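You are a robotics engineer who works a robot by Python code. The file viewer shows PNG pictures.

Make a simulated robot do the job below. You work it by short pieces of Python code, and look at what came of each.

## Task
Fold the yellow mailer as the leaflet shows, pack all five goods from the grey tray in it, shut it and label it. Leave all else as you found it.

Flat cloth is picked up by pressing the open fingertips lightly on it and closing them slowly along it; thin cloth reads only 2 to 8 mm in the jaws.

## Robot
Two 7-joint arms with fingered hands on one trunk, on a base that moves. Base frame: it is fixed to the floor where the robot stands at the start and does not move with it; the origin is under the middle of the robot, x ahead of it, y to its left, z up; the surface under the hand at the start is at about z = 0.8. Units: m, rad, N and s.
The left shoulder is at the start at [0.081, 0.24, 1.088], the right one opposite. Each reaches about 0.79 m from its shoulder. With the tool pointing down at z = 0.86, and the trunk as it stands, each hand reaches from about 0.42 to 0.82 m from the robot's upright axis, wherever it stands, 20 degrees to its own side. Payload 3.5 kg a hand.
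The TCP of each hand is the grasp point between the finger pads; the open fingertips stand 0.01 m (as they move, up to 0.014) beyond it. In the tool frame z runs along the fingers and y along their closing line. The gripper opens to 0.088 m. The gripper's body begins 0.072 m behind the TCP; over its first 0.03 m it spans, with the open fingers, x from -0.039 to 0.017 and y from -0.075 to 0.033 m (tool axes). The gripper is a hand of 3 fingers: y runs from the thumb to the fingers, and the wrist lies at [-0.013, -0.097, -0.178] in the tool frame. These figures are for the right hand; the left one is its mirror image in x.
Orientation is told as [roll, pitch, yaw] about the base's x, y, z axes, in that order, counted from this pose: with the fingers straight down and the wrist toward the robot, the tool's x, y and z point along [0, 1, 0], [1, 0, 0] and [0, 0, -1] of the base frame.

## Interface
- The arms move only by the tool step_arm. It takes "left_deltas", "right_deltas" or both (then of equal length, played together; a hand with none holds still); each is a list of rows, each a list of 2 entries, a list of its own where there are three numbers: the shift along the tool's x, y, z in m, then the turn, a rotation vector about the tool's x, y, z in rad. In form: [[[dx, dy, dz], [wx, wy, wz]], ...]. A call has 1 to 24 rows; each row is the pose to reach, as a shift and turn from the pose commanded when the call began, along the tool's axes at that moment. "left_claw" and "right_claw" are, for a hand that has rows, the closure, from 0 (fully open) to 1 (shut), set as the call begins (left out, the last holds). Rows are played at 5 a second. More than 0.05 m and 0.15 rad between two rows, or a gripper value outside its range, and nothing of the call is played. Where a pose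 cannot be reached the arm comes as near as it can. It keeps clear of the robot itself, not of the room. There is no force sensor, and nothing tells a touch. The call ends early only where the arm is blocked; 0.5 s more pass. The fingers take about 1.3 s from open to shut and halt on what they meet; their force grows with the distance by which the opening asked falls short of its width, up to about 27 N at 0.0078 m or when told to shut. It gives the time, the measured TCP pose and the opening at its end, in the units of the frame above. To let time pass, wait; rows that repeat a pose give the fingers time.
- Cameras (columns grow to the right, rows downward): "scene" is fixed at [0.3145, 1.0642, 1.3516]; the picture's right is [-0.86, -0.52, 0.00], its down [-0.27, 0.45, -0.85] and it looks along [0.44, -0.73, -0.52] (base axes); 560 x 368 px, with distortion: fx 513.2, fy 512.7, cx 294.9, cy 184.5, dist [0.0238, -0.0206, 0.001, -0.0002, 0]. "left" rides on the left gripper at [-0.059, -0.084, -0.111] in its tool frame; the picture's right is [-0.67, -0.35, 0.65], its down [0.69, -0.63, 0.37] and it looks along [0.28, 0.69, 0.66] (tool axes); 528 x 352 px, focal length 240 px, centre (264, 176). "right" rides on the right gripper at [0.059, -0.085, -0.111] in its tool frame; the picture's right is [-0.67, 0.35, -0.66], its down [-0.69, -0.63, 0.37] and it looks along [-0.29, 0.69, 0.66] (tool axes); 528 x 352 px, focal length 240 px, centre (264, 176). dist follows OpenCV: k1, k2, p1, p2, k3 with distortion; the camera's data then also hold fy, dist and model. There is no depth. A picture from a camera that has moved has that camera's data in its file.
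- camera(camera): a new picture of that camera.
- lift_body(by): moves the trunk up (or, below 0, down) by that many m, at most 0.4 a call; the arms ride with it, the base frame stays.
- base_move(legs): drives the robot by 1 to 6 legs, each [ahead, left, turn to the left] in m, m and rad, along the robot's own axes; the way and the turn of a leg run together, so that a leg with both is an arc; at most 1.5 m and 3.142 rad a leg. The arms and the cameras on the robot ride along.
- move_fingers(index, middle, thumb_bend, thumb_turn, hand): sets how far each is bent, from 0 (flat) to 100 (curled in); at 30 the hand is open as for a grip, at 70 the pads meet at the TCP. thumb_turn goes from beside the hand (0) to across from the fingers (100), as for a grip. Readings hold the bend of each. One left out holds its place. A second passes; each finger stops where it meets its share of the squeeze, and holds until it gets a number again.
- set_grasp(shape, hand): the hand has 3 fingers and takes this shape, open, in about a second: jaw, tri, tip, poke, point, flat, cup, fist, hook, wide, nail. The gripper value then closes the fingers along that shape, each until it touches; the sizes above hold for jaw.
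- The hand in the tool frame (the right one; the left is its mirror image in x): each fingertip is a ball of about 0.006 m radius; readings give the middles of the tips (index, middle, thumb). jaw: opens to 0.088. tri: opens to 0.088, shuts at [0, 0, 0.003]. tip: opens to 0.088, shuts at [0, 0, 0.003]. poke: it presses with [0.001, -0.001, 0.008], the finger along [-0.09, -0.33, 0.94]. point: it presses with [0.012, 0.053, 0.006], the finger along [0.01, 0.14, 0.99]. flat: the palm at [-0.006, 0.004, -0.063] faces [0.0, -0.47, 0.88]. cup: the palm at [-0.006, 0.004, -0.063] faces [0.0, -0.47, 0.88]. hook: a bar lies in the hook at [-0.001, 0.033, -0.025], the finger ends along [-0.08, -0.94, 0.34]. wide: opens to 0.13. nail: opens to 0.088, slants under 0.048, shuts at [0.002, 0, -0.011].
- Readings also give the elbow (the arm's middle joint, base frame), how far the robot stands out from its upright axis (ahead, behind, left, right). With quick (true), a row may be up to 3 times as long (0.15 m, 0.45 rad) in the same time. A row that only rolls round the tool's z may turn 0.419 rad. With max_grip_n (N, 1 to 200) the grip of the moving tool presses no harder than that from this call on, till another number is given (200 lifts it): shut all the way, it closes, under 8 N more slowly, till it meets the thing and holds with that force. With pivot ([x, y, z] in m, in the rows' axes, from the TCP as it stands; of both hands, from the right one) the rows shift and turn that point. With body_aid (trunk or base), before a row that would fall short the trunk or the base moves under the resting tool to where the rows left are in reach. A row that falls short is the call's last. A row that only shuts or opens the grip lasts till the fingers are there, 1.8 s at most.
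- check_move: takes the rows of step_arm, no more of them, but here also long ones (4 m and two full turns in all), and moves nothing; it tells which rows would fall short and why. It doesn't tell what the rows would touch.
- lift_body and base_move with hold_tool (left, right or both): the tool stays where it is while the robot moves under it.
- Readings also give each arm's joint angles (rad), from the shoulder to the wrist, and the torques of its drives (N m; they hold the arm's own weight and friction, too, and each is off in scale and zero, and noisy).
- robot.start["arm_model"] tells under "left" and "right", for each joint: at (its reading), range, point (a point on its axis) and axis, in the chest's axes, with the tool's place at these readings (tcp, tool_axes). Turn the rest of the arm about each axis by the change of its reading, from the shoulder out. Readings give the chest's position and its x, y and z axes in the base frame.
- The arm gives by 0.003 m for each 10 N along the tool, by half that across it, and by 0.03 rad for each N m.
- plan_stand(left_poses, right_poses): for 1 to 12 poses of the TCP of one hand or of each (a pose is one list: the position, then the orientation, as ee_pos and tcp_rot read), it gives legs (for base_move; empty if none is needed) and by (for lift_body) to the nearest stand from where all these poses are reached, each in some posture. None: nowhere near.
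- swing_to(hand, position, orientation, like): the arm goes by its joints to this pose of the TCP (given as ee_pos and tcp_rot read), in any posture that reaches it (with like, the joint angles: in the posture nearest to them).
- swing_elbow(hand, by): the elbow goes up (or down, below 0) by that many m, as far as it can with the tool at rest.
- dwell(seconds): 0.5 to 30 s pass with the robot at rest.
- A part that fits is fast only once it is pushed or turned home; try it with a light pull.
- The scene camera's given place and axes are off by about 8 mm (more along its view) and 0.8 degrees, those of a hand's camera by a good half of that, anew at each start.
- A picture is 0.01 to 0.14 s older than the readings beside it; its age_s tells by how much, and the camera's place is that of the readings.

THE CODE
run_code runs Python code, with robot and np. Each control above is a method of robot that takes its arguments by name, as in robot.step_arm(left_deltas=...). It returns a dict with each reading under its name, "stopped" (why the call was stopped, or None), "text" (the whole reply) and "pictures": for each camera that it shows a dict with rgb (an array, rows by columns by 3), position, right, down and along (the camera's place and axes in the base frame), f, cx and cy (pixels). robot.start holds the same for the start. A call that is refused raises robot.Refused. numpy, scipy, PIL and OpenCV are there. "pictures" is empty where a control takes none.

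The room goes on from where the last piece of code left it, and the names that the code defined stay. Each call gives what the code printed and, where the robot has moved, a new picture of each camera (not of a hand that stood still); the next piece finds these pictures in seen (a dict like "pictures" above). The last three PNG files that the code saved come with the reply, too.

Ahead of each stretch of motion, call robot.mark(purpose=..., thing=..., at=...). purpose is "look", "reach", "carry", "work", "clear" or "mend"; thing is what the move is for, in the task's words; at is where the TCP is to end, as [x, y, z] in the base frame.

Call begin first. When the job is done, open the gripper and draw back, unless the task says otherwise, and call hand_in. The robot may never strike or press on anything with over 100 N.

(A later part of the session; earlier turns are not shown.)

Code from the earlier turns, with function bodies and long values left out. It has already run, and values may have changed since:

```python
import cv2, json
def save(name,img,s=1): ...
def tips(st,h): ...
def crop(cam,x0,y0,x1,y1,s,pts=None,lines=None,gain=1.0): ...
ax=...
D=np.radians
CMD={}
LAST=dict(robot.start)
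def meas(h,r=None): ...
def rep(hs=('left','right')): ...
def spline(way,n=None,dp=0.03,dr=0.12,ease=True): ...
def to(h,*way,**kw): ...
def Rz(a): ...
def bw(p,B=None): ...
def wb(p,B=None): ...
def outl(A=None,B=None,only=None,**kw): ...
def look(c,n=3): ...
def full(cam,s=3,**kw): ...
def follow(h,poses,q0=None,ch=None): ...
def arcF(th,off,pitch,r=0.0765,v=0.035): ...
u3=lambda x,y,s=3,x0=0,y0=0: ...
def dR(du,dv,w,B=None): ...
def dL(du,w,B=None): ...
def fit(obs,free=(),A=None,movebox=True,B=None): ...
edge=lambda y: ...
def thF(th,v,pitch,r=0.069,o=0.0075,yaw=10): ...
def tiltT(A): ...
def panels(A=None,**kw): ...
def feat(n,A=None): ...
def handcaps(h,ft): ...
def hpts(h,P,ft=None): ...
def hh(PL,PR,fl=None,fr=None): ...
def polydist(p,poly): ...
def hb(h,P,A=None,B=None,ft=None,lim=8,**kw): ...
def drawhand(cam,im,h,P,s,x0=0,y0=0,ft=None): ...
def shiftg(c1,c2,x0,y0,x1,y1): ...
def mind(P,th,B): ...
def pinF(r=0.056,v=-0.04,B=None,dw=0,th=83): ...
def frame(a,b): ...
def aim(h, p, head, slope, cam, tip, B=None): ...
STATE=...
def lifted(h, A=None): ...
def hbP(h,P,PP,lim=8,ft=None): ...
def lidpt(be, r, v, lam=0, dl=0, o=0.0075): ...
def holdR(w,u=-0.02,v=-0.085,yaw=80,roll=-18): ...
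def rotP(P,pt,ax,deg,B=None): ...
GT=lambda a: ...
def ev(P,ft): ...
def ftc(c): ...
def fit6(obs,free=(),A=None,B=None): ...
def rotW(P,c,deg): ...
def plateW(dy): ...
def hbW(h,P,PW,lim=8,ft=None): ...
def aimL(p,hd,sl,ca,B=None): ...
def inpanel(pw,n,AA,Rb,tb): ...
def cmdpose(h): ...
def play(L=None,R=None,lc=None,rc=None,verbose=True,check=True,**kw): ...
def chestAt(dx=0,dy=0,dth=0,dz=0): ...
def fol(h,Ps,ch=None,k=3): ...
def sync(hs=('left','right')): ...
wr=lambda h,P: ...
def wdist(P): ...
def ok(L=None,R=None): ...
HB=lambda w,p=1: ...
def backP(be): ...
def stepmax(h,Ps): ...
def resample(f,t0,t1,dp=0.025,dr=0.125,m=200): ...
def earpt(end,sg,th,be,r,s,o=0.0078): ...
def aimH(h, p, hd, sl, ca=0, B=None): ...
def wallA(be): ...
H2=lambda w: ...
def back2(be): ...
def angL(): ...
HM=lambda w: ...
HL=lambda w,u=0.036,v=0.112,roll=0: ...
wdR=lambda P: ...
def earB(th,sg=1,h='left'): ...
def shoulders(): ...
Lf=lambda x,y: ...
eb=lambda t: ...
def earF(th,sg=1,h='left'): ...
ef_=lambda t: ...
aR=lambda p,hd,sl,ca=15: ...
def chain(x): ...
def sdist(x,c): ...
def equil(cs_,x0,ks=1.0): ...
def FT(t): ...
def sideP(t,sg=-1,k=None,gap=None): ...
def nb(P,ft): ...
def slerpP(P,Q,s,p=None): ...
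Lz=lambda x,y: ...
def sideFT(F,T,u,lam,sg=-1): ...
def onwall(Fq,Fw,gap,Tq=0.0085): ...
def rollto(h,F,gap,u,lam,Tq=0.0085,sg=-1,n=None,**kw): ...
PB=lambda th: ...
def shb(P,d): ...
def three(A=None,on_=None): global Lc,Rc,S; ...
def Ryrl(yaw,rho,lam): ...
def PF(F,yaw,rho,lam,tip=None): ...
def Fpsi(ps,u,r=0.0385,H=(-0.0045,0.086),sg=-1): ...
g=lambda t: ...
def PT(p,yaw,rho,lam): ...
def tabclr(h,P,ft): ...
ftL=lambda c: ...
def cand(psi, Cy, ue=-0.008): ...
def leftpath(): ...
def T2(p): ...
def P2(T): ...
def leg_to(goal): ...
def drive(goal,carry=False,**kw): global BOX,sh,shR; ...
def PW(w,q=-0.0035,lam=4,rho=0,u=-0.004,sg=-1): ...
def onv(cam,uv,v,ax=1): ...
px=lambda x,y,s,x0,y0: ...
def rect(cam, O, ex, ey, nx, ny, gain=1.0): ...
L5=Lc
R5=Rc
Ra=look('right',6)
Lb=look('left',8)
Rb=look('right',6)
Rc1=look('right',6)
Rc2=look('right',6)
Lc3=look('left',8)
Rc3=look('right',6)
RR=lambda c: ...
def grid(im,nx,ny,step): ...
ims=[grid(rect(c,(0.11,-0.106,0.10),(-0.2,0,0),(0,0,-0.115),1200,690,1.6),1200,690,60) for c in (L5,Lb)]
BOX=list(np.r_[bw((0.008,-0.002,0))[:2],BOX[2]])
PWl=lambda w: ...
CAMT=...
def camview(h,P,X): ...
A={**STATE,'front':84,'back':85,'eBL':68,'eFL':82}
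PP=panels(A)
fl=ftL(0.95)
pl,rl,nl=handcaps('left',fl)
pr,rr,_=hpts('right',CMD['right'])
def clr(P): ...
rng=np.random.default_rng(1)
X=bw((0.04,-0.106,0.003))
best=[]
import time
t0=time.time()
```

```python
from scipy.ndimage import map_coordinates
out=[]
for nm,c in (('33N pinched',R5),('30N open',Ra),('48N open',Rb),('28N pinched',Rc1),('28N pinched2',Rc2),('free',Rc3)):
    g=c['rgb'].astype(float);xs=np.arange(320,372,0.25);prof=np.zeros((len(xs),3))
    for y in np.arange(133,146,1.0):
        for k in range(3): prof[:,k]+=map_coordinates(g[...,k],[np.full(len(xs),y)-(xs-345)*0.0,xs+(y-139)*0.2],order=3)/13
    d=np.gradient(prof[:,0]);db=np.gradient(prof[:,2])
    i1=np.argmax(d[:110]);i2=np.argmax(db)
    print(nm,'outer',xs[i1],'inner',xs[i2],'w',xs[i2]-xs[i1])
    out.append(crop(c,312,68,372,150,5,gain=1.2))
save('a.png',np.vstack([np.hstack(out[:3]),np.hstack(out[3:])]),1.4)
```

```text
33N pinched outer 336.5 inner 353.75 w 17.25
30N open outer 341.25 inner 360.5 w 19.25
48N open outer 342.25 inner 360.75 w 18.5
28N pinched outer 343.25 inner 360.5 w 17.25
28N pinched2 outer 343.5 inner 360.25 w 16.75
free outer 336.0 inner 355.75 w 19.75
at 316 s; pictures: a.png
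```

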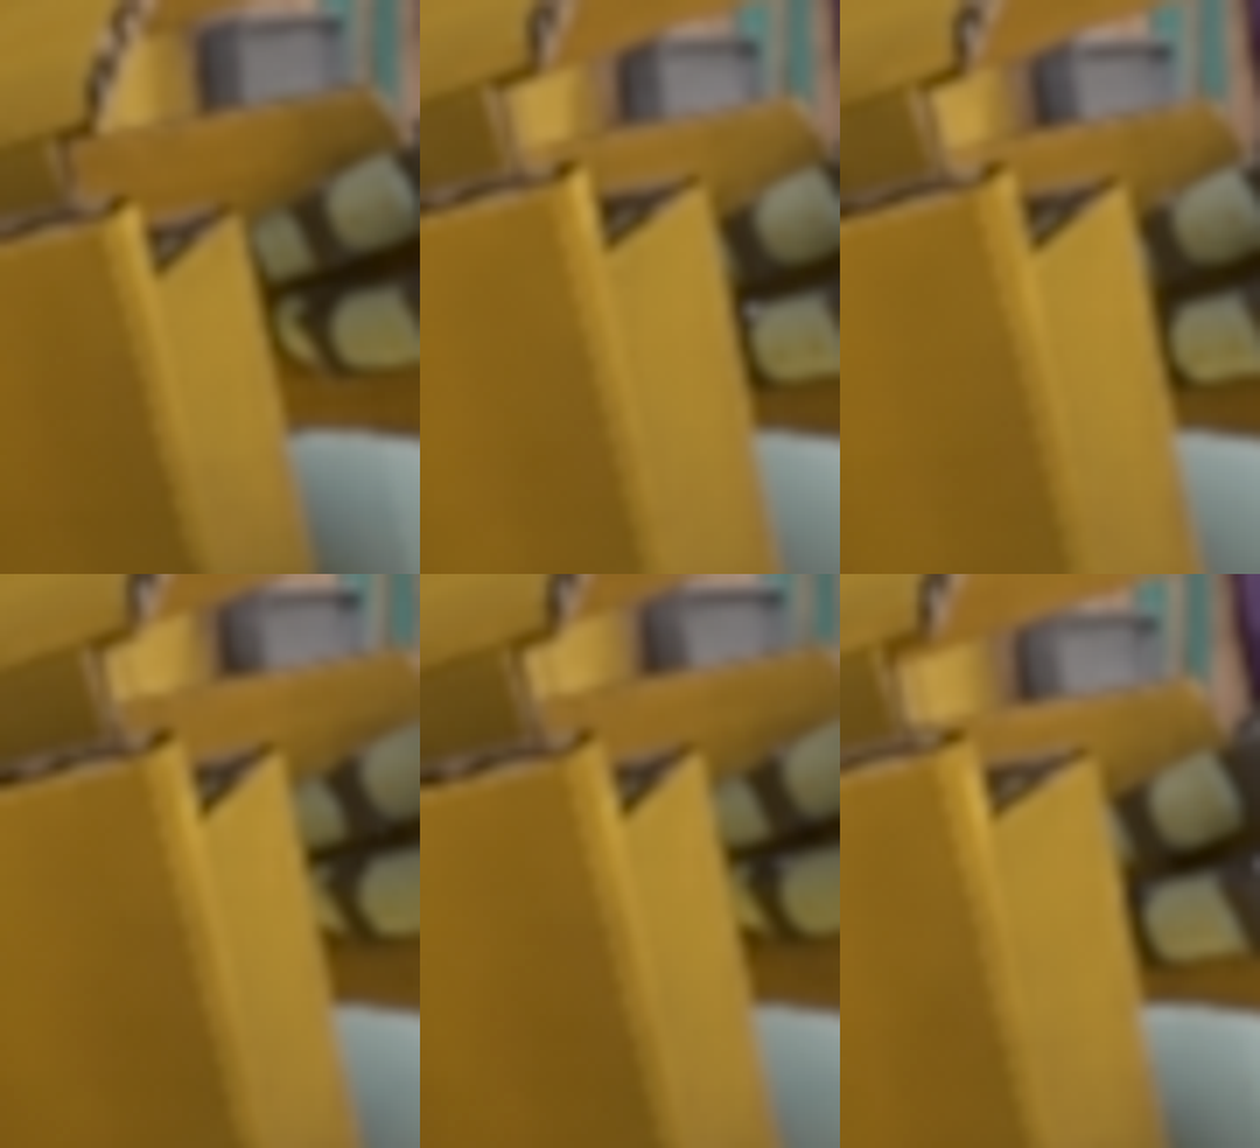

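```python
L0_=CMD['left'];print(wb(L0_[0]),wb(meas('left')[0]))
robot.mark(purpose='mend',thing='back wall of the yellow mailer',at=[float(x) for x in shb(L0_,(-0.001,0,-0.007))[0]])
play(L=[shb(L0_,(0,0,-0.004)),shb(L0_,(-0.001,0,-0.007))],R=[PWl(0.016)])
La=look('left',6)
play(R=[PWl(0.016)],rc=1.0,max_grip_n=14);rep(['left']);print(np.round(wb(tips(LAST,'right')),4))
Lb=look('left',6);Rb=look('right',6)
RW=lambda c:rect(c,(0.10,-0.106,0.10),(-0.2,0,0),(0,0,-0.115),1000,575,1.6)
save('b.png',np.vstack([RW(Lc3),RW(Lb)]));save('c.png',np.hstack([crop(c,290,60,400,330,4,gain=1.2) for c in (Rc3,Rb)]));save('a.png',full(Lb,2.2,gain=1.3))
```

```text
[0.0258 0.109  0.0494] [0.0287 0.1071 0.0514]
  left p [0.4647 0.3153 0.8462] err mm [ 0.9 -0.4  3.8] rot [ 0.004 -0.003  0.001] gap 0.0002 bend [71.0, 71.0, 67.0, 100.0] tq [9.77, 5.42, 3.3, 1.54, -0.13, -0.13, 0.1]
  right p [0.5144 0.1041 0.8167] err mm [ 1.3 -0.2  0.7] rot [-0.001  0.001 -0.001] gap 0.0285 bend [61.0, 57.0, 57.0, 100.0] tq [5.81, 2.23, 2.28, 3.28, 0.13, -0.04, -0.11]
  right p [0.5159 0.1033 0.8171] err mm [ 2.8 -1.   1.1] rot [-0.009  0.    -0.008] gap 0.02 bend [71.0, 65.0, 60.0, 100.0] tq [5.83, 1.35, 2.12, 4.02, 0.31, 0.42, -0.18]
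  left p [0.4648 0.3151 0.8463] err mm [ 1.  -0.6  3.9] rot [ 0.004 -0.003  0.001] gap 0.0002 bend [71.0, 71.0, 67.0, 100.0] tq [9.46, 4.89, 3.5, 1.47, -0.08, -0.08, 0.09]
[[-0.0063 -0.1013  0.0158]
 [ 0.0067 -0.095   0.0196]
 [-0.0005 -0.1243  0.0151]]
at 318 s; pictures: scene, right, left, b.png, c.png, a.png
```

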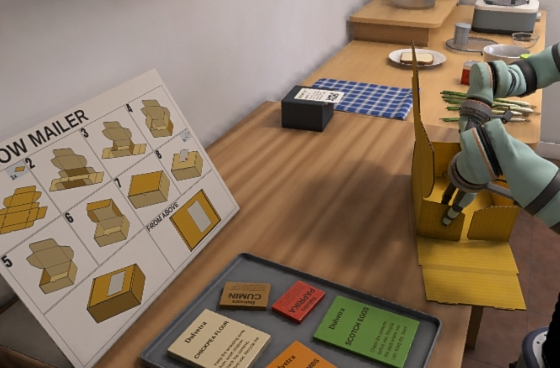

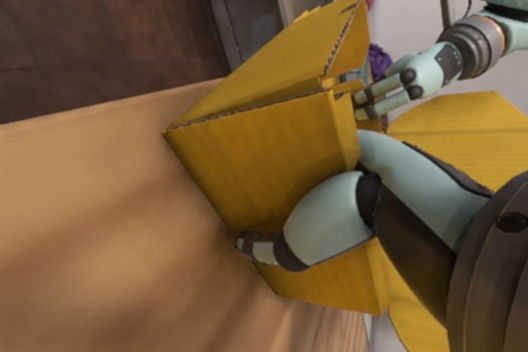

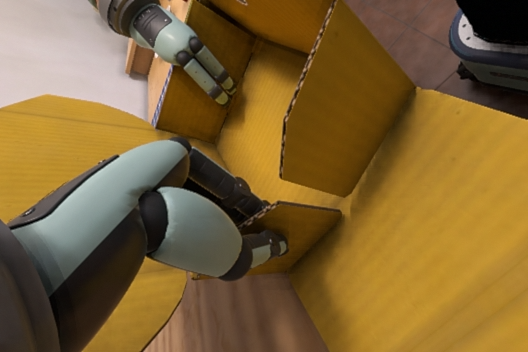

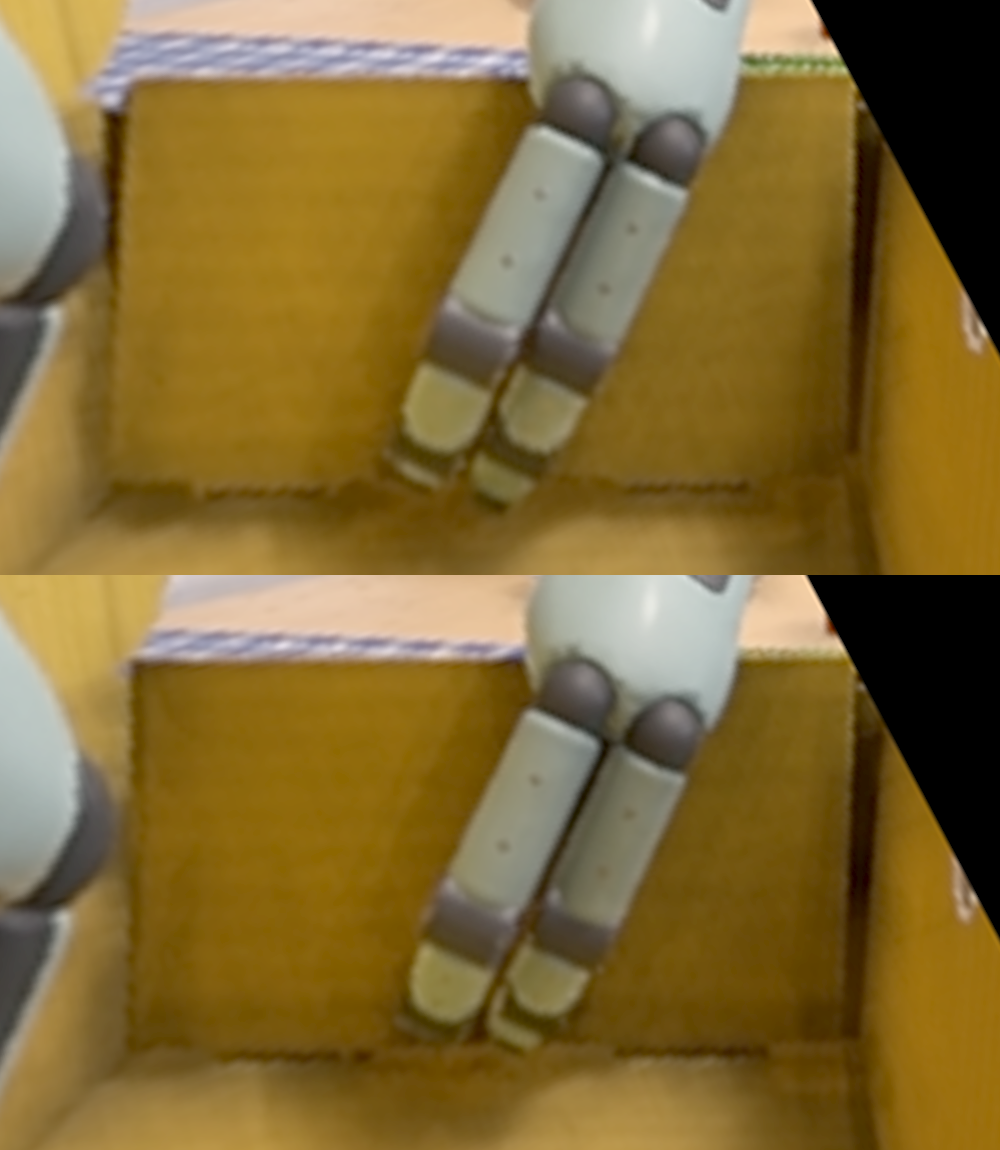

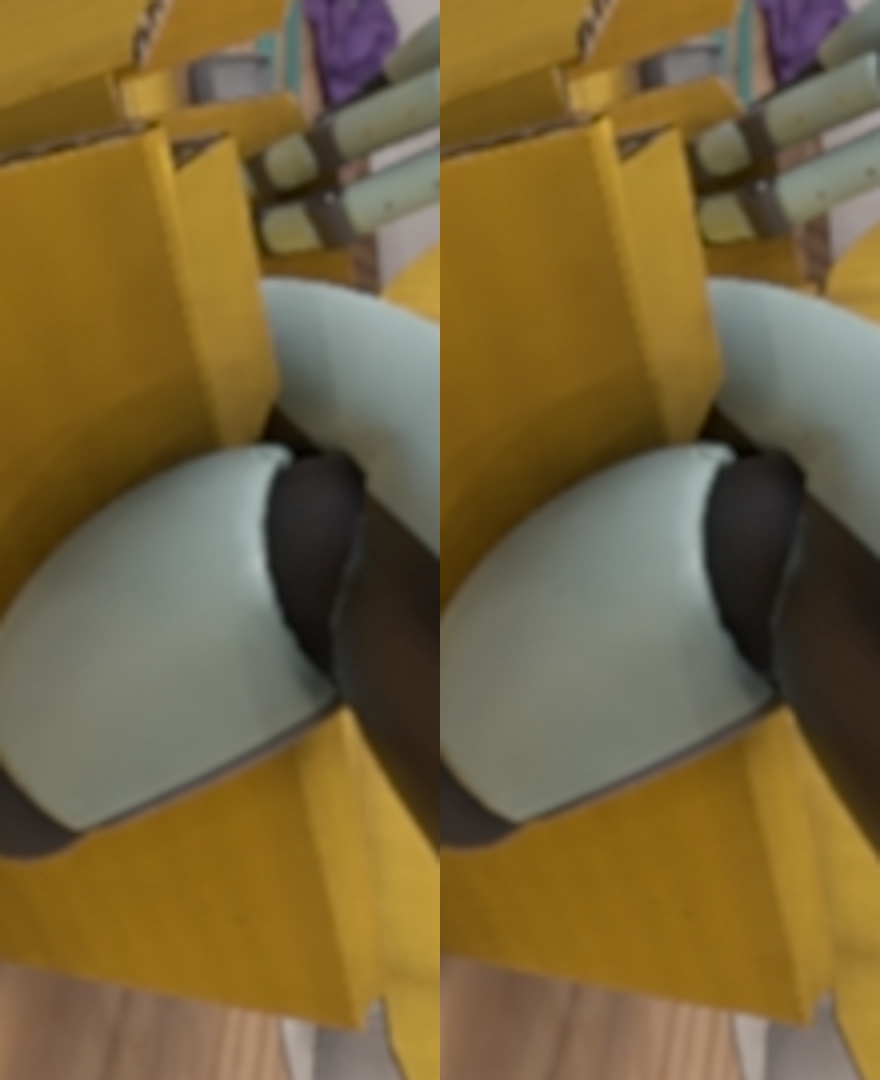

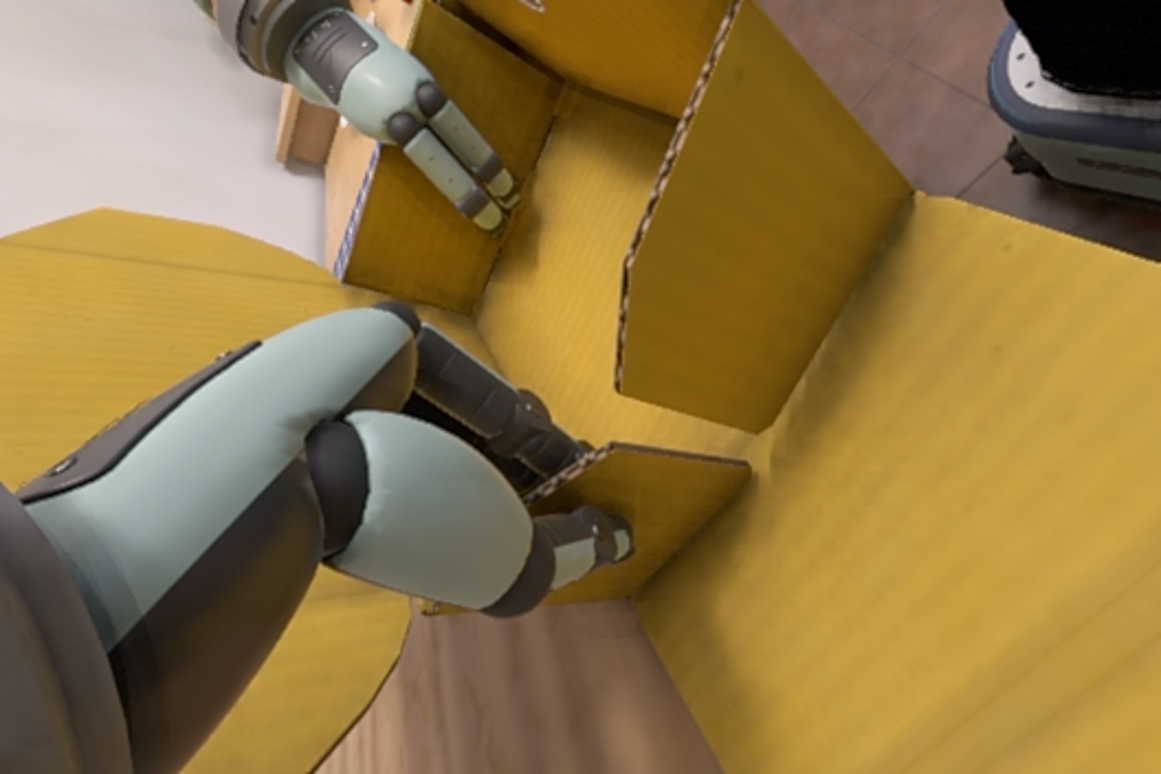

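```python
L0_=CMD['left'];Lm=meas('left')
Pf=PT((-0.030,0.1135,0.052),-91,0,-12);print(np.round(Rz(-BOX[2])@L0_[1],2),np.round(Rz(-BOX[2])@Pf[1],2))
robot.mark(purpose='mend',thing='front wall of the yellow mailer',at=[float(x) for x in shb(Pf,(0.005,0,-0.009))[0]])
play(L=[shb(L0_,(0,0,0.004))],R=[PWl(0.014)],lc=0.72)
play(L=to('left',Pf,n=4))
La=look('left',4)
play(L=[Pf],lc=1.0,max_grip_n=20);print(np.round(wb(tips(LAST,'left')),4));rep(['right'])
Lb=look('left',6);Rb=look('right',6)
save('c.png',np.hstack([crop(c,290,60,400,330,4,gain=1.2) for c in (Rc3,Rb)]));save('a.png',np.vstack([full(La,1.8,gain=1.3),full(Lb,1.8,gain=1.3)]))
```

```text
[[ 0.96 -0.08  0.27]
 [-0.09 -1.   -0.  ]
 [ 0.27 -0.02 -0.96]] [[ 0.98 -0.02  0.21]
 [-0.02 -1.   -0.  ]
 [ 0.21  0.   -0.98]]
  left p [0.4655 0.3139 0.8467] err mm [ 1.7 -1.8  0.3] rot [ 0.003  0.004 -0.   ] gap 0.0025 bend [71.0, 71.0, 65.0, 100.0] tq [12.65, 5.57, 5.0, 2.5, 0.23, 0.33, 0.08]
  right p [0.5151 0.1018 0.8163] err mm [ 2.  -2.5  2.3] rot [-0.011  0.002 -0.008] gap 0.0186 bend [71.0, 67.0, 61.0, 100.0] tq [4.26, 1.75, 1.61, 2.59, 0.19, 0.11, -0.19]
  left p [0.4133 0.2993 0.8534] err mm [ 2.3 -1.2  1.4] rot [ 0.007 -0.    -0.001] gap 0.0365 bend [54.0, 54.0, 54.0, 100.0] tq [10.44, 6.57, 5.61, 1.85, 0.28, 0.2, 0.08]
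  left p [0.4138 0.2995 0.8533] err mm [ 2.8 -1.   1.3] rot [ 0.006  0.004 -0.002] gap 0.0 bend [71.0, 72.0, 72.0, 100.0] tq [10.25, 5.92, 5.53, 2.26, 0.4, 0.35, 0.12]
[[-0.032   0.1106  0.0496]
 [-0.0189  0.1106  0.0517]
 [-0.0274  0.1156  0.0523]]
  right p [0.5156 0.1039 0.8157] err mm [ 2.5 -0.4  1.7] rot [-0.005  0.003 -0.003] gap 0.0151 bend [71.0, 69.0, 63.0, 100.0] tq [4.18, 2.55, 1.64, 2.8, 0.21, 0.04, -0.2]
at 322 s; pictures: scene, right, left, c.png, a.png
```

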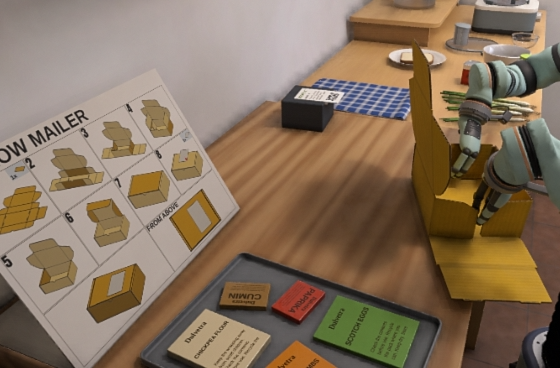

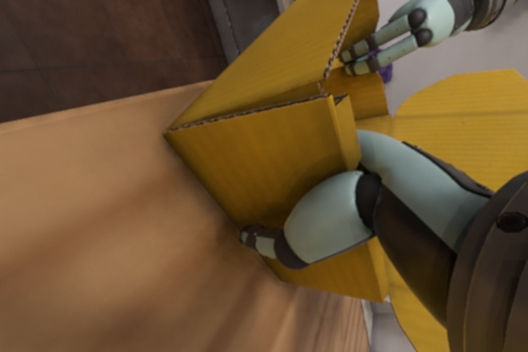

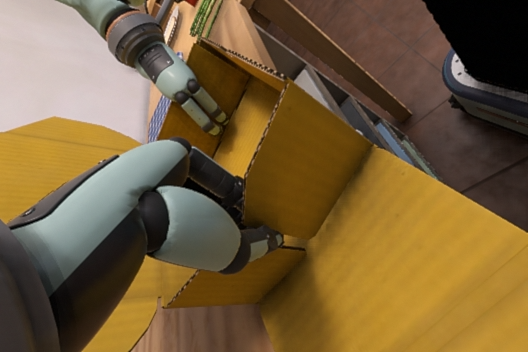

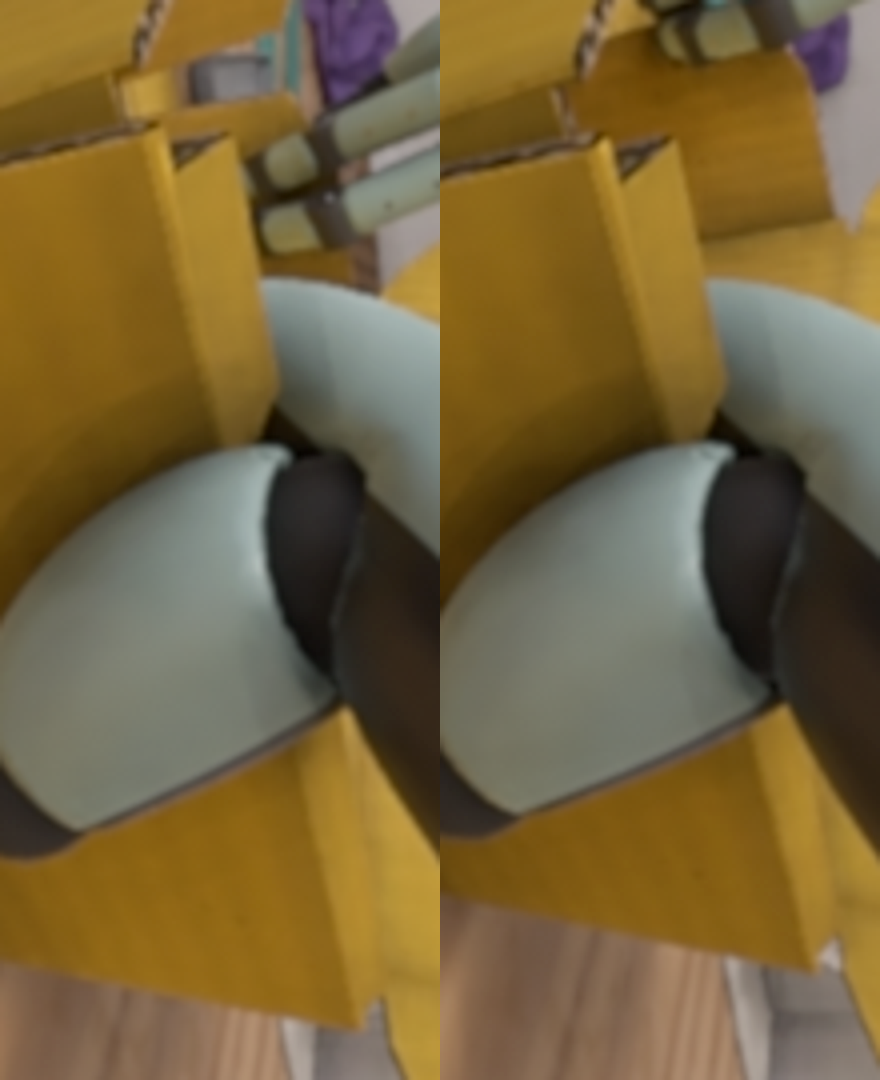

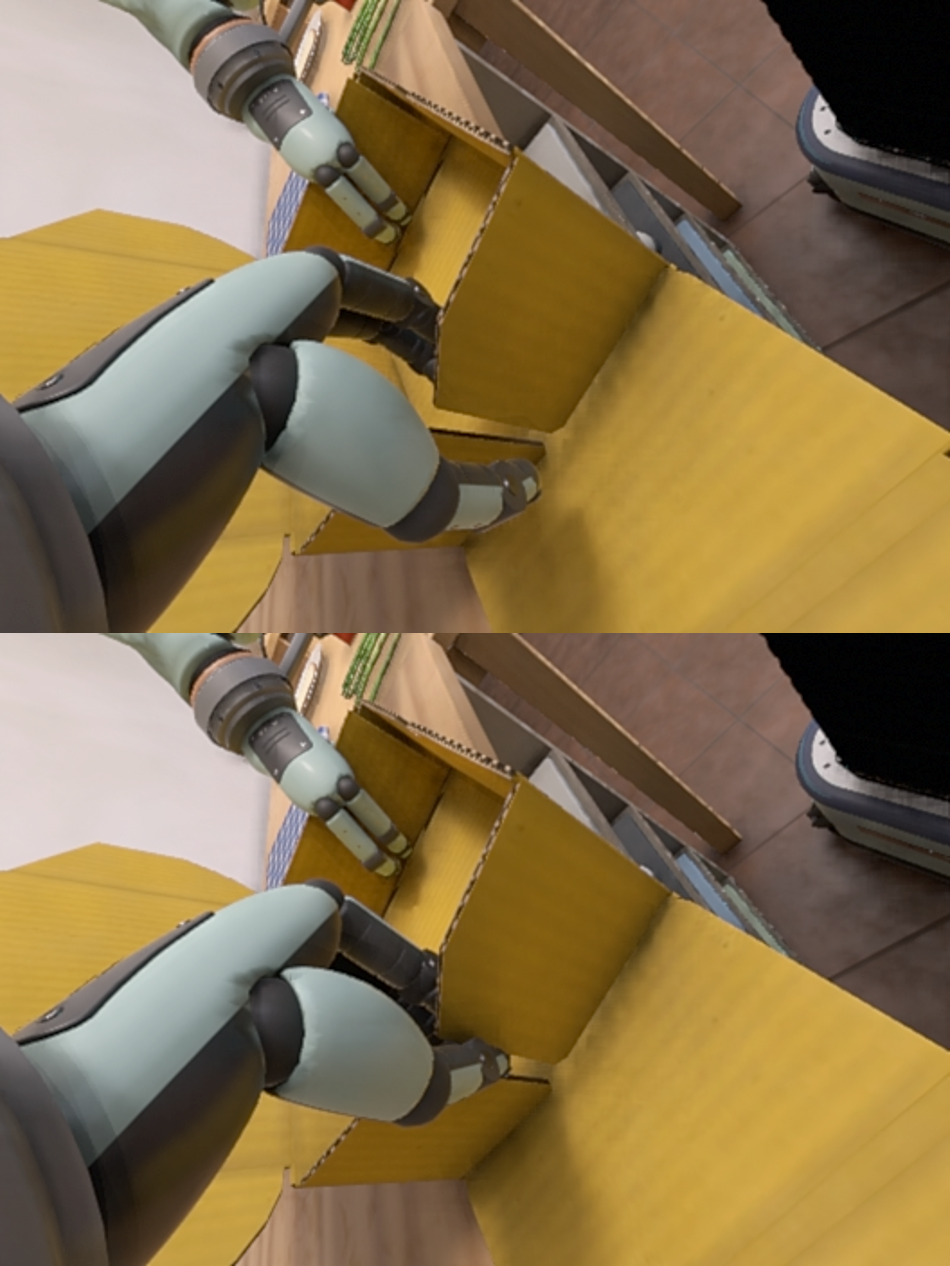

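```python
S=look('scene',6);Lc=Lb
A={**STATE,'front':87,'back':90,'eFL':84,'eBL':75,'lid':-3}
obs=[(S,('iL',1),(451.5,299.0)),(S,('iL',2),(538,302.5)),(Lc,'cFL',(372,146)),(Lc,'cBL',(260,304)),(Lc,('front',2),(288,80)),(Lc,('front',3),(199,39))]
save('a.png',crop(S,400,130,560,320,6,gain=1.3))
save('b.png',full(Lc,2.5,gain=1.3))
```

```text
at 322 s; pictures: a.png, b.png
```

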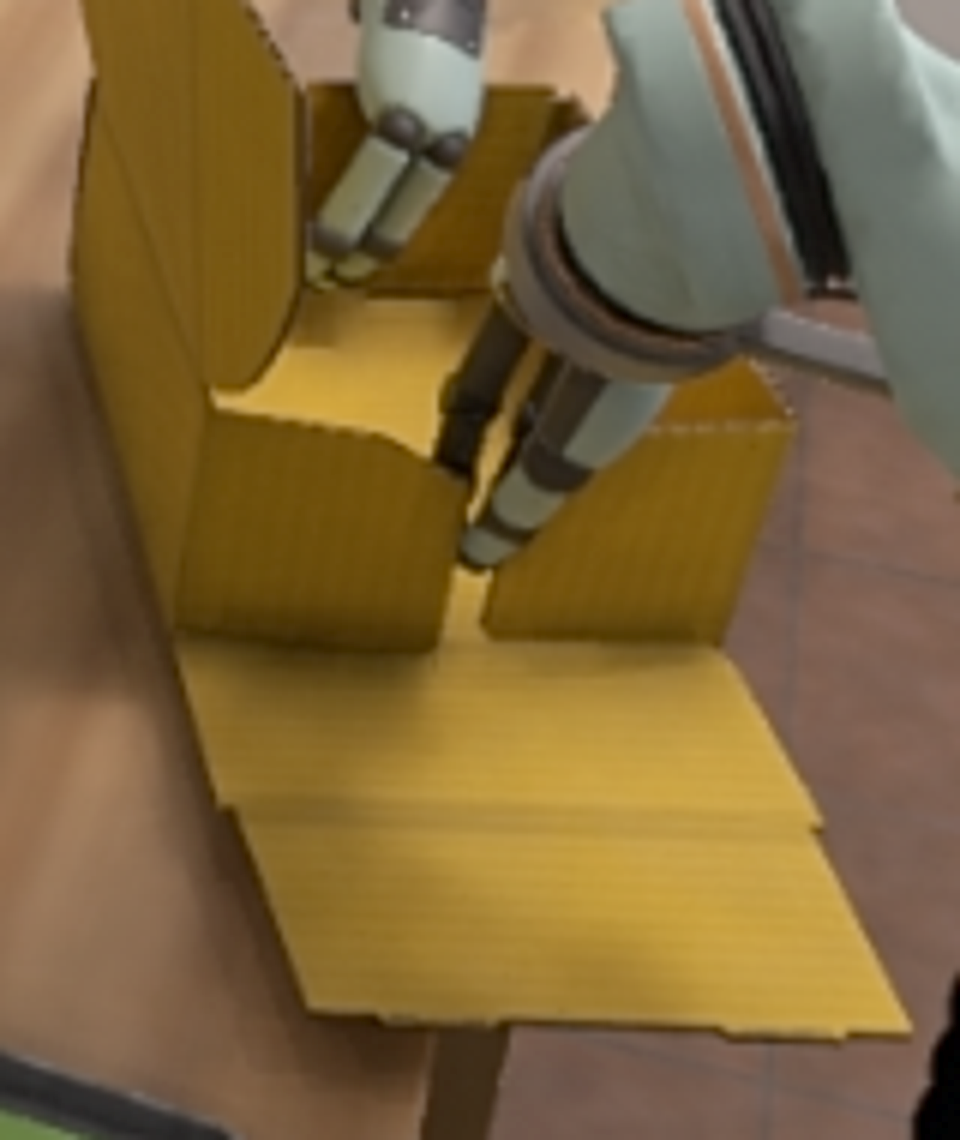

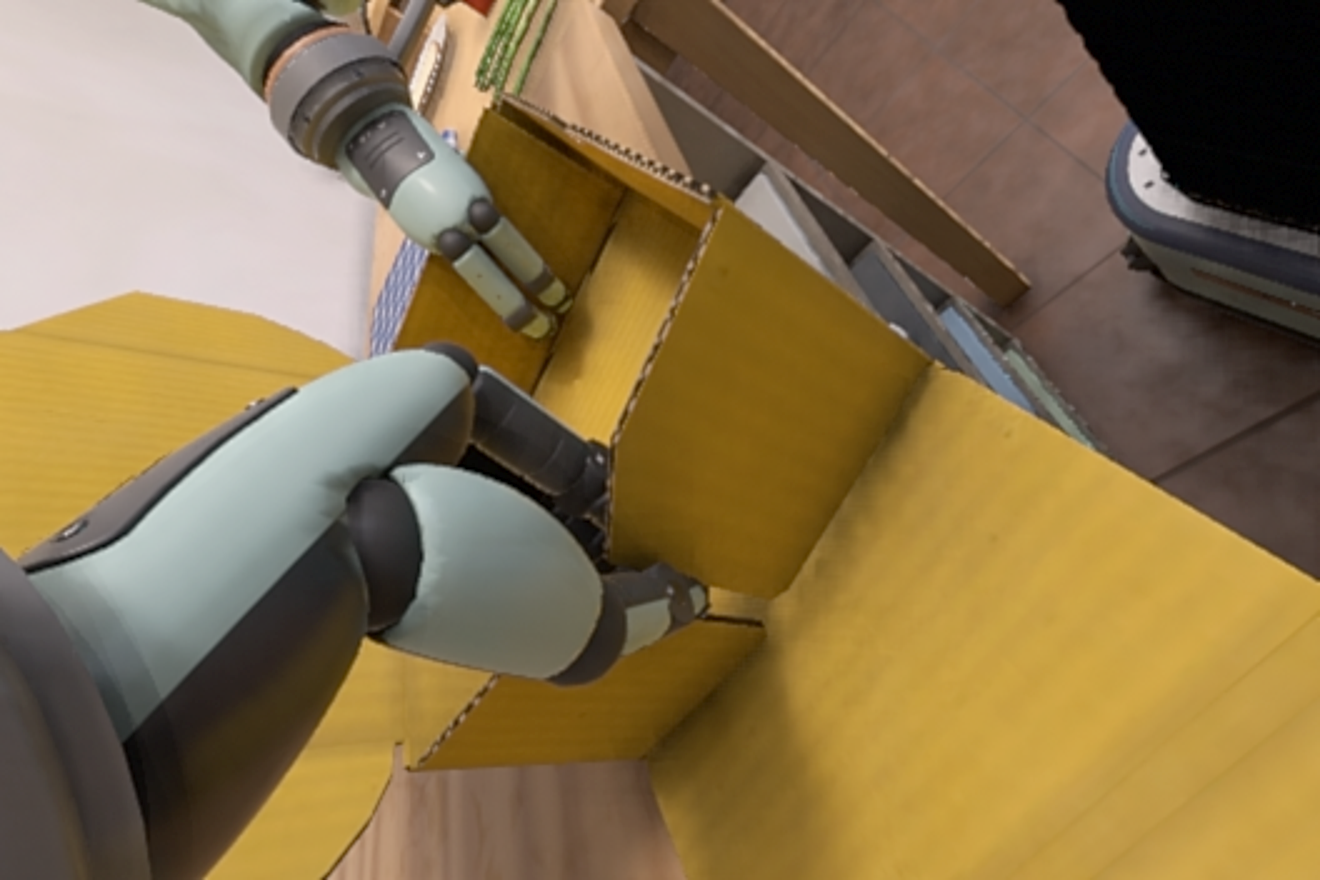

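```python
s_=lambda x,y:px(x,y,6,400,130);l_=lambda x,y:px(x,y,2.5,0,0)
obs=[(S,('iL',1),s_(307,1004)),(S,('iL',2),s_(910,1024)),(S,('sL',1),s_(217,802)),(S,('sL',2),s_(823,824)),(S,'cFL',s_(724,648)),(S,'cBL',s_(175,636)),(S,('front',3),s_(795,428)),(S,('eFL',1),s_(487,632)),(S,('eBL',1),s_(437,652)),(S,('eBL',4),s_(212,410))]
print(np.round(panels(A)['front'],3))
B1,A1=fit(obs[:6]+obs[7:],['eFL','eBL','back','sL'],A)
obsL=[(Lc,'cFL',l_(933,364)),(Lc,'cBL',l_(648,760)),(Lc,('eFL',4),l_(720,205)),(Lc,('eFL',1),l_(778,596)),(Lc,('eBL',1),l_(764,624)),(Lc,('eBL',4),l_(412,770)),(Lc,('iR',2),l_(625,190))]
B2,A2=fit(obsL,['eFL','eBL','back','front'],A)
print(np.round(wb(meas('left')[0],B2),4),np.round(wb(tips(LAST,'left'),B2),4),np.round(wb(tips(LAST,'right'),B2),4))
```

```text
[[-0.077  0.11   0.002]
 [-0.077 -0.11   0.002]
 [-0.081 -0.11   0.077]
 [-0.081  0.11   0.077]]
box [0.4684 0.1844] 26.5 {'eFL': np.float64(85.6), 'eBL': np.float64(82.3), 'back': np.float64(89.5), 'sL': np.float64(2.2)} res [ 1.  -0.4 -1.5  0.7  1.9 -0.7 -1.2 -0.5  0.   0.7  1.4 -0.4 -1.4  0.7 -0.   0.  -0.   1.2]
box [0.4797 0.1936] 27.2 {'eFL': np.float64(77.6), 'eBL': np.float64(77.9), 'back': np.float64(84.0), 'front': np.float64(83.0)} res [-6.3  1.7  1.7 -8.2  9.   5.5  2.4 -3.  -2.6  1.2 10.   1.  -5.   3.2]
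[-0.0101  0.1243  0.0533] [[-0.0145  0.1238  0.0496]
 [-0.0015  0.1224  0.0517]
 [-0.0094  0.1283  0.0523]] [[-0.013  -0.0896  0.0146]
 [ 0.001  -0.0872  0.0182]
 [-0.0093 -0.1071  0.0143]]
at 322 s; pictures: none, as the robot has not moved
```

```python
obsR=[(Rb,'cFR',(165.5,132)),(Rb,('sR',2),px(600-440,143,4,290,60)),(Rb,('sR',1),px(818-440,970,4,290,60))]
print(np.round(panels(A)['sR'],3))
AA,R6_,t6,x6=fit6(obs[:6]+obs[7:]+obsL[:6]+obsR,['eFL','eBL','back','front','sL','sR'],A)
B3,A3=fit(obs[:6]+obs[7:]+obsR,['eFL','eBL','back','sL','sR'],A)
for B in (B1,B3): print(np.round(wb(tips(LAST,'left'),B),4),np.round(wb(tips(LAST,'right'),B),4))
```

```text
[[ 0.077 -0.111  0.002]
 [ 0.077 -0.111  0.081]
 [-0.077 -0.111  0.081]
 [-0.077 -0.111  0.002]]
xy [0.4698 0.202 ] yaw 26.9 dz 0.0069 rx,ry [2.7 0.1] {'eFL': np.float64(82.4), 'eBL': np.float64(84.1), 'back': np.float64(91.4), 'front': np.float64(86.4), 'sL': np.float64(-0.0), 'sR': np.float64(89.0)} res [-0.7 -0.1 -0.9  0.5 -0.4 -0.9 -1.4 -1.2 -0.9 -0.2 -1.3 -0.9 -2.3  0.8 -2.2 -0.4 -1.7 -1.   2.2 -1.1 -1.7  2.  -0.8 -1.2  1.2 -0.9  1.8 -0.7  0.6  0.9 -1.6
 -0.8  0.5  0.9  0.8 -0.8]
box [0.4693 0.2018] 27.3 {'eFL': np.float64(96.6), 'eBL': np.float64(92.0), 'back': np.float64(90.7), 'sL': np.float64(7.3), 'sR': np.float64(87.2)} res [ 0.9 -0.8  0.5 -0.6  0.3  1.9 -1.3  1.3 -1.7  5.5 -1.3  4.9 -5.2  1.  -3.6  1.7 -1.9  6.3 -4.4  0.8 -4.9  1.4 -1.7 -3.8]
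[[-0.0019  0.1268  0.0496]
 [ 0.0111  0.1255  0.0517]
 [ 0.0031  0.1313  0.0523]] [[ 0.0024 -0.0866  0.0146]
 [ 0.0163 -0.084   0.0182]
 [ 0.0063 -0.1041  0.0143]]
[[-0.0089  0.1118  0.0496]
 [ 0.0041  0.1103  0.0517]
 [-0.0038  0.1162  0.0523]] [[-0.0076 -0.1016  0.0146]
 [ 0.0064 -0.0992  0.0182]
 [-0.0039 -0.1192  0.0143]]
at 322 s; pictures: none, as the robot has not moved
```

```python
BOX=[0.470,0.202,D(26.9)]
print(wb(CMD['right'][0]),wb(meas('right')[0]))
PWl=lambda w,q=-0.0035:PW(w,lam=23,u=-0.004,q=q)
Pf=PT((-0.028,0.114,0.060),-88,0,-10)
play(L=[CMD['left']],lc=0.75)
play(L=to('left',Pf,n=3),R=to('right',PWl(0.015),n=3))
play(L=[Pf],lc=1.0);print(np.round(wb(tips(LAST,'left')),4))
rows=[shb(Pf,d) for d in ((0,0,-0.006),(0.001,0,-0.012),(0.003,0,-0.016),(0.005,0,-0.019))]
play(L=rows);rep(['right']);print(np.round(wb(tips(LAST,'right')),4))
Lb=look('left',6);Ra=look('right',6);S=look('scene',4)
save('c.png',np.hstack([crop(c,290,60,400,330,4,gain=1.2) for c in (Rb,Ra)]));save('a.png',full(Lb,2.4,gain=1.3))
```

```text
[-0.0058 -0.1067  0.014 ] [-0.0037 -0.1081  0.0157]
  left p [0.4136 0.2995 0.8533] err mm [ 2.6 -1.   1.3] rot [ 0.006  0.004 -0.002] gap 0.0324 bend [56.0, 56.0, 56.0, 100.0] tq [10.41, 6.28, 5.48, 2.24, 0.25, 0.29, 0.12]
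  left p [0.3939 0.29   0.8607] err mm [ 0.4 -1.   0.7] rot [0.002 0.001 0.003] gap 0.0325 bend [56.0, 56.0, 56.0, 100.0] tq [9.91, 6.54, 5.27, 1.86, 0.27, 0.28, 0.12]
  right p [0.5154 0.102  0.8159] err mm [ 0.  -1.7  0.9] rot [-0.004 -0.001 -0.003] gap 0.0145 bend [71.0, 69.0, 64.0, 100.0] tq [6.23, 2.62, 2.82, 2.75, -0.04, 0.13, -0.21]
  left p [0.3942 0.29   0.8602] err mm [ 0.7 -1.   0.2] rot [-0.     0.003  0.001] gap 0.0003 bend [70.0, 71.0, 71.0, 100.0] tq [9.45, 6.93, 5.8, 2.26, 0.23, 0.25, 0.09]
[[-0.0311  0.1079  0.0557]
 [-0.0192  0.1092  0.0591]
 [-0.0286  0.1169  0.0583]]
  left p [0.4004 0.2936 0.8433] err mm [2.5 0.3 2.3] rot [-0.003  0.003  0.001] gap 0.0003 bend [70.0, 71.0, 71.0, 100.0] tq [8.48, 5.8, 4.94, 1.52, -0.25, 0.12, 0.02]
  right p [0.5172 0.1027 0.8174] err mm [ 1.8 -1.   2.4] rot [-0.021 -0.003 -0.011] gap 0.0115 bend [72.0, 70.0, 64.0, 100.0] tq [5.27, 2.8, 2.31, 2.91, 0.14, -0.05, -0.27]
[[-0.0062 -0.1057  0.0149]
 [ 0.0056 -0.1024  0.0191]
 [-0.0017 -0.1233  0.0166]]
at 327 s; pictures: scene, right, left, c.png, a.png
```

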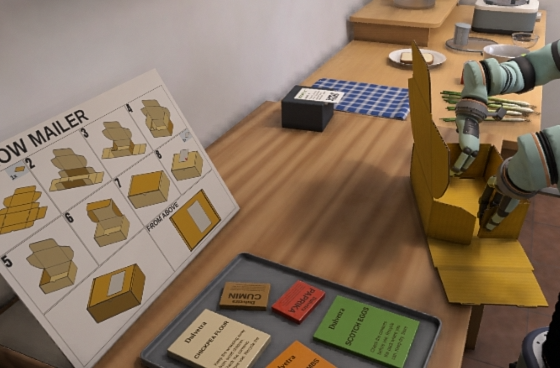

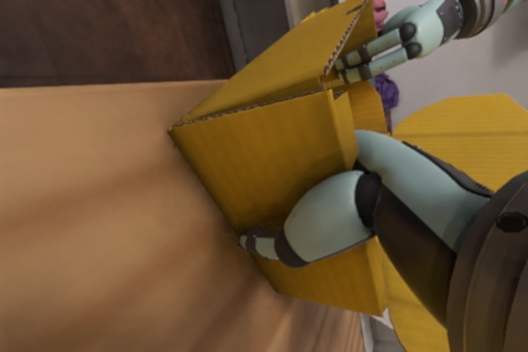

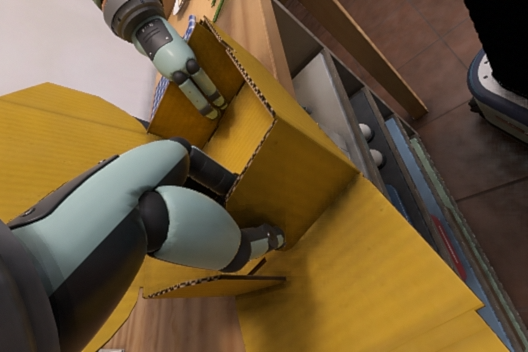

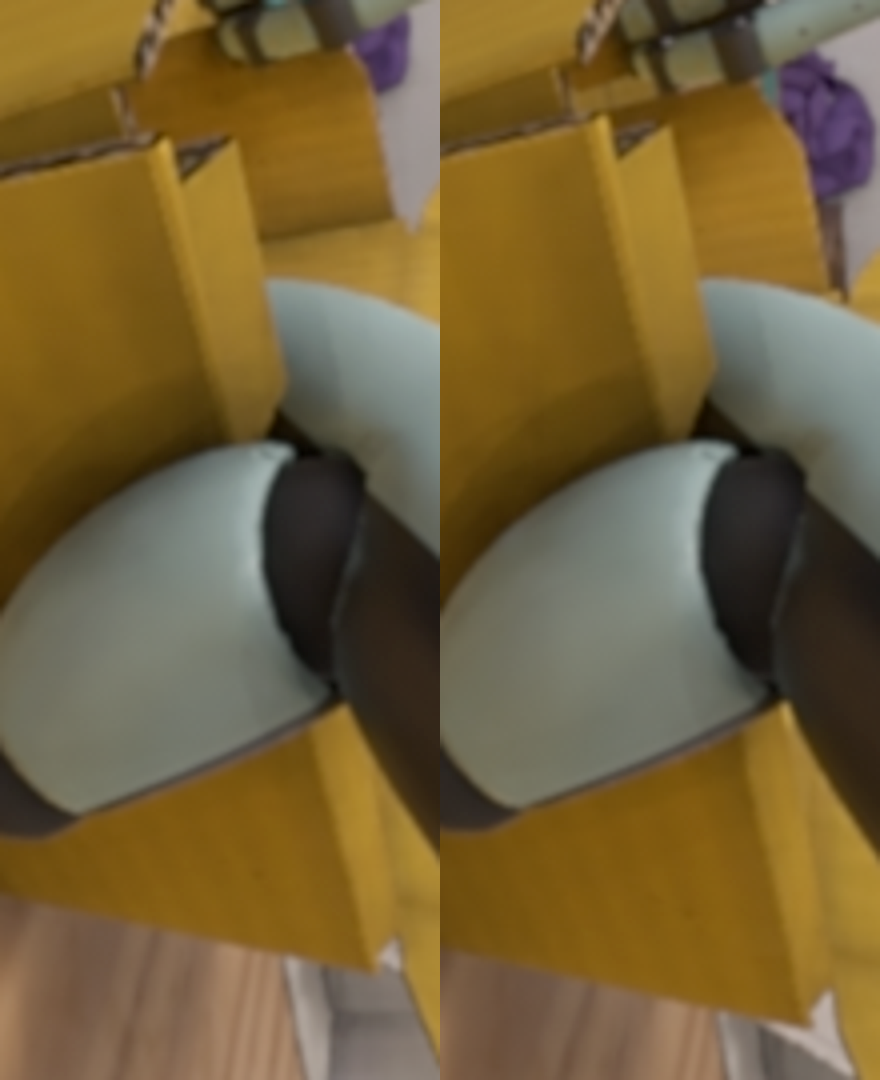

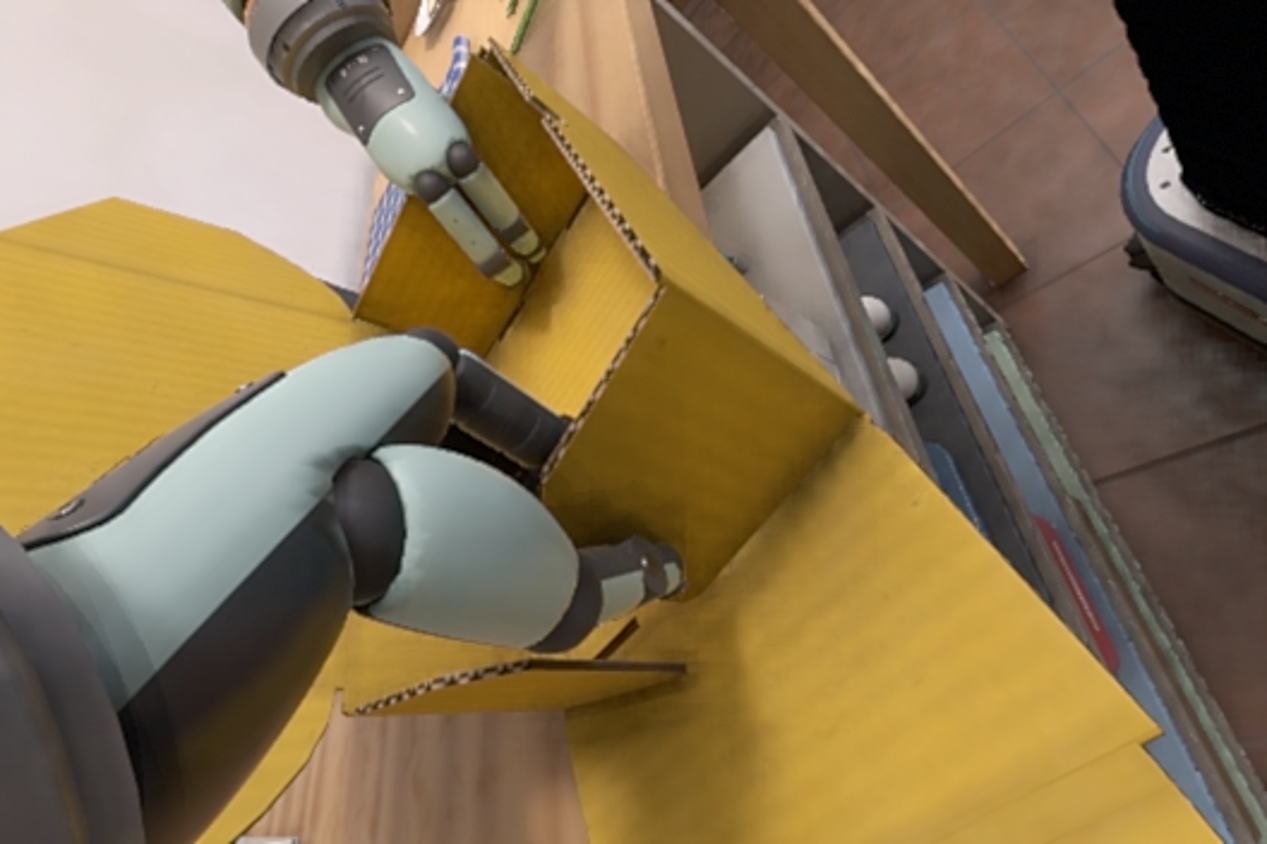

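```python
Rb=Ra
play(L=[shb(Pf,d) for d in ((0.007,0,-0.022),(0.009,0,-0.025))]);rep(['right']);print(np.round(wb(tips(LAST,'right')),4))
Lb=look('left',6);Ra=look('right',6);S=look('scene',4)
save('c.png',np.hstack([crop(c,290,60,400,330,4,gain=1.2) for c in (Rb,Ra)]));save('a.png',full(Lb,2.4,gain=1.3));save('b.png',crop(S,400,130,560,320,5,gain=1.3,lines=outl({**STATE,'back':90},only=['base','sL','iL','front','back','sR'])))
```

```text
left p [0.403  0.2929 0.8382] err mm [ 1.5 -2.2  3.2] rot [-0.  0.  0.] gap 0.0003 bend [70.0, 71.0, 71.0, 100.0] tq [8.2, 6.64, 4.34, 0.46, -0.7, -0.31, -0.05]
  right p [0.5173 0.1025 0.8177] err mm [ 1.9 -1.2  2.7] rot [-0.022 -0.006 -0.016] gap 0.0112 bend [72.0, 70.0, 64.0, 100.0] tq [4.95, 3.0, 1.99, 3.0, 0.42, 0.01, -0.33]
[[-0.0074 -0.1067  0.0152]
 [ 0.0056 -0.1026  0.0194]
 [-0.0011 -0.1231  0.0149]]
at 328 s; pictures: scene, left, c.png, a.png, b.png
```

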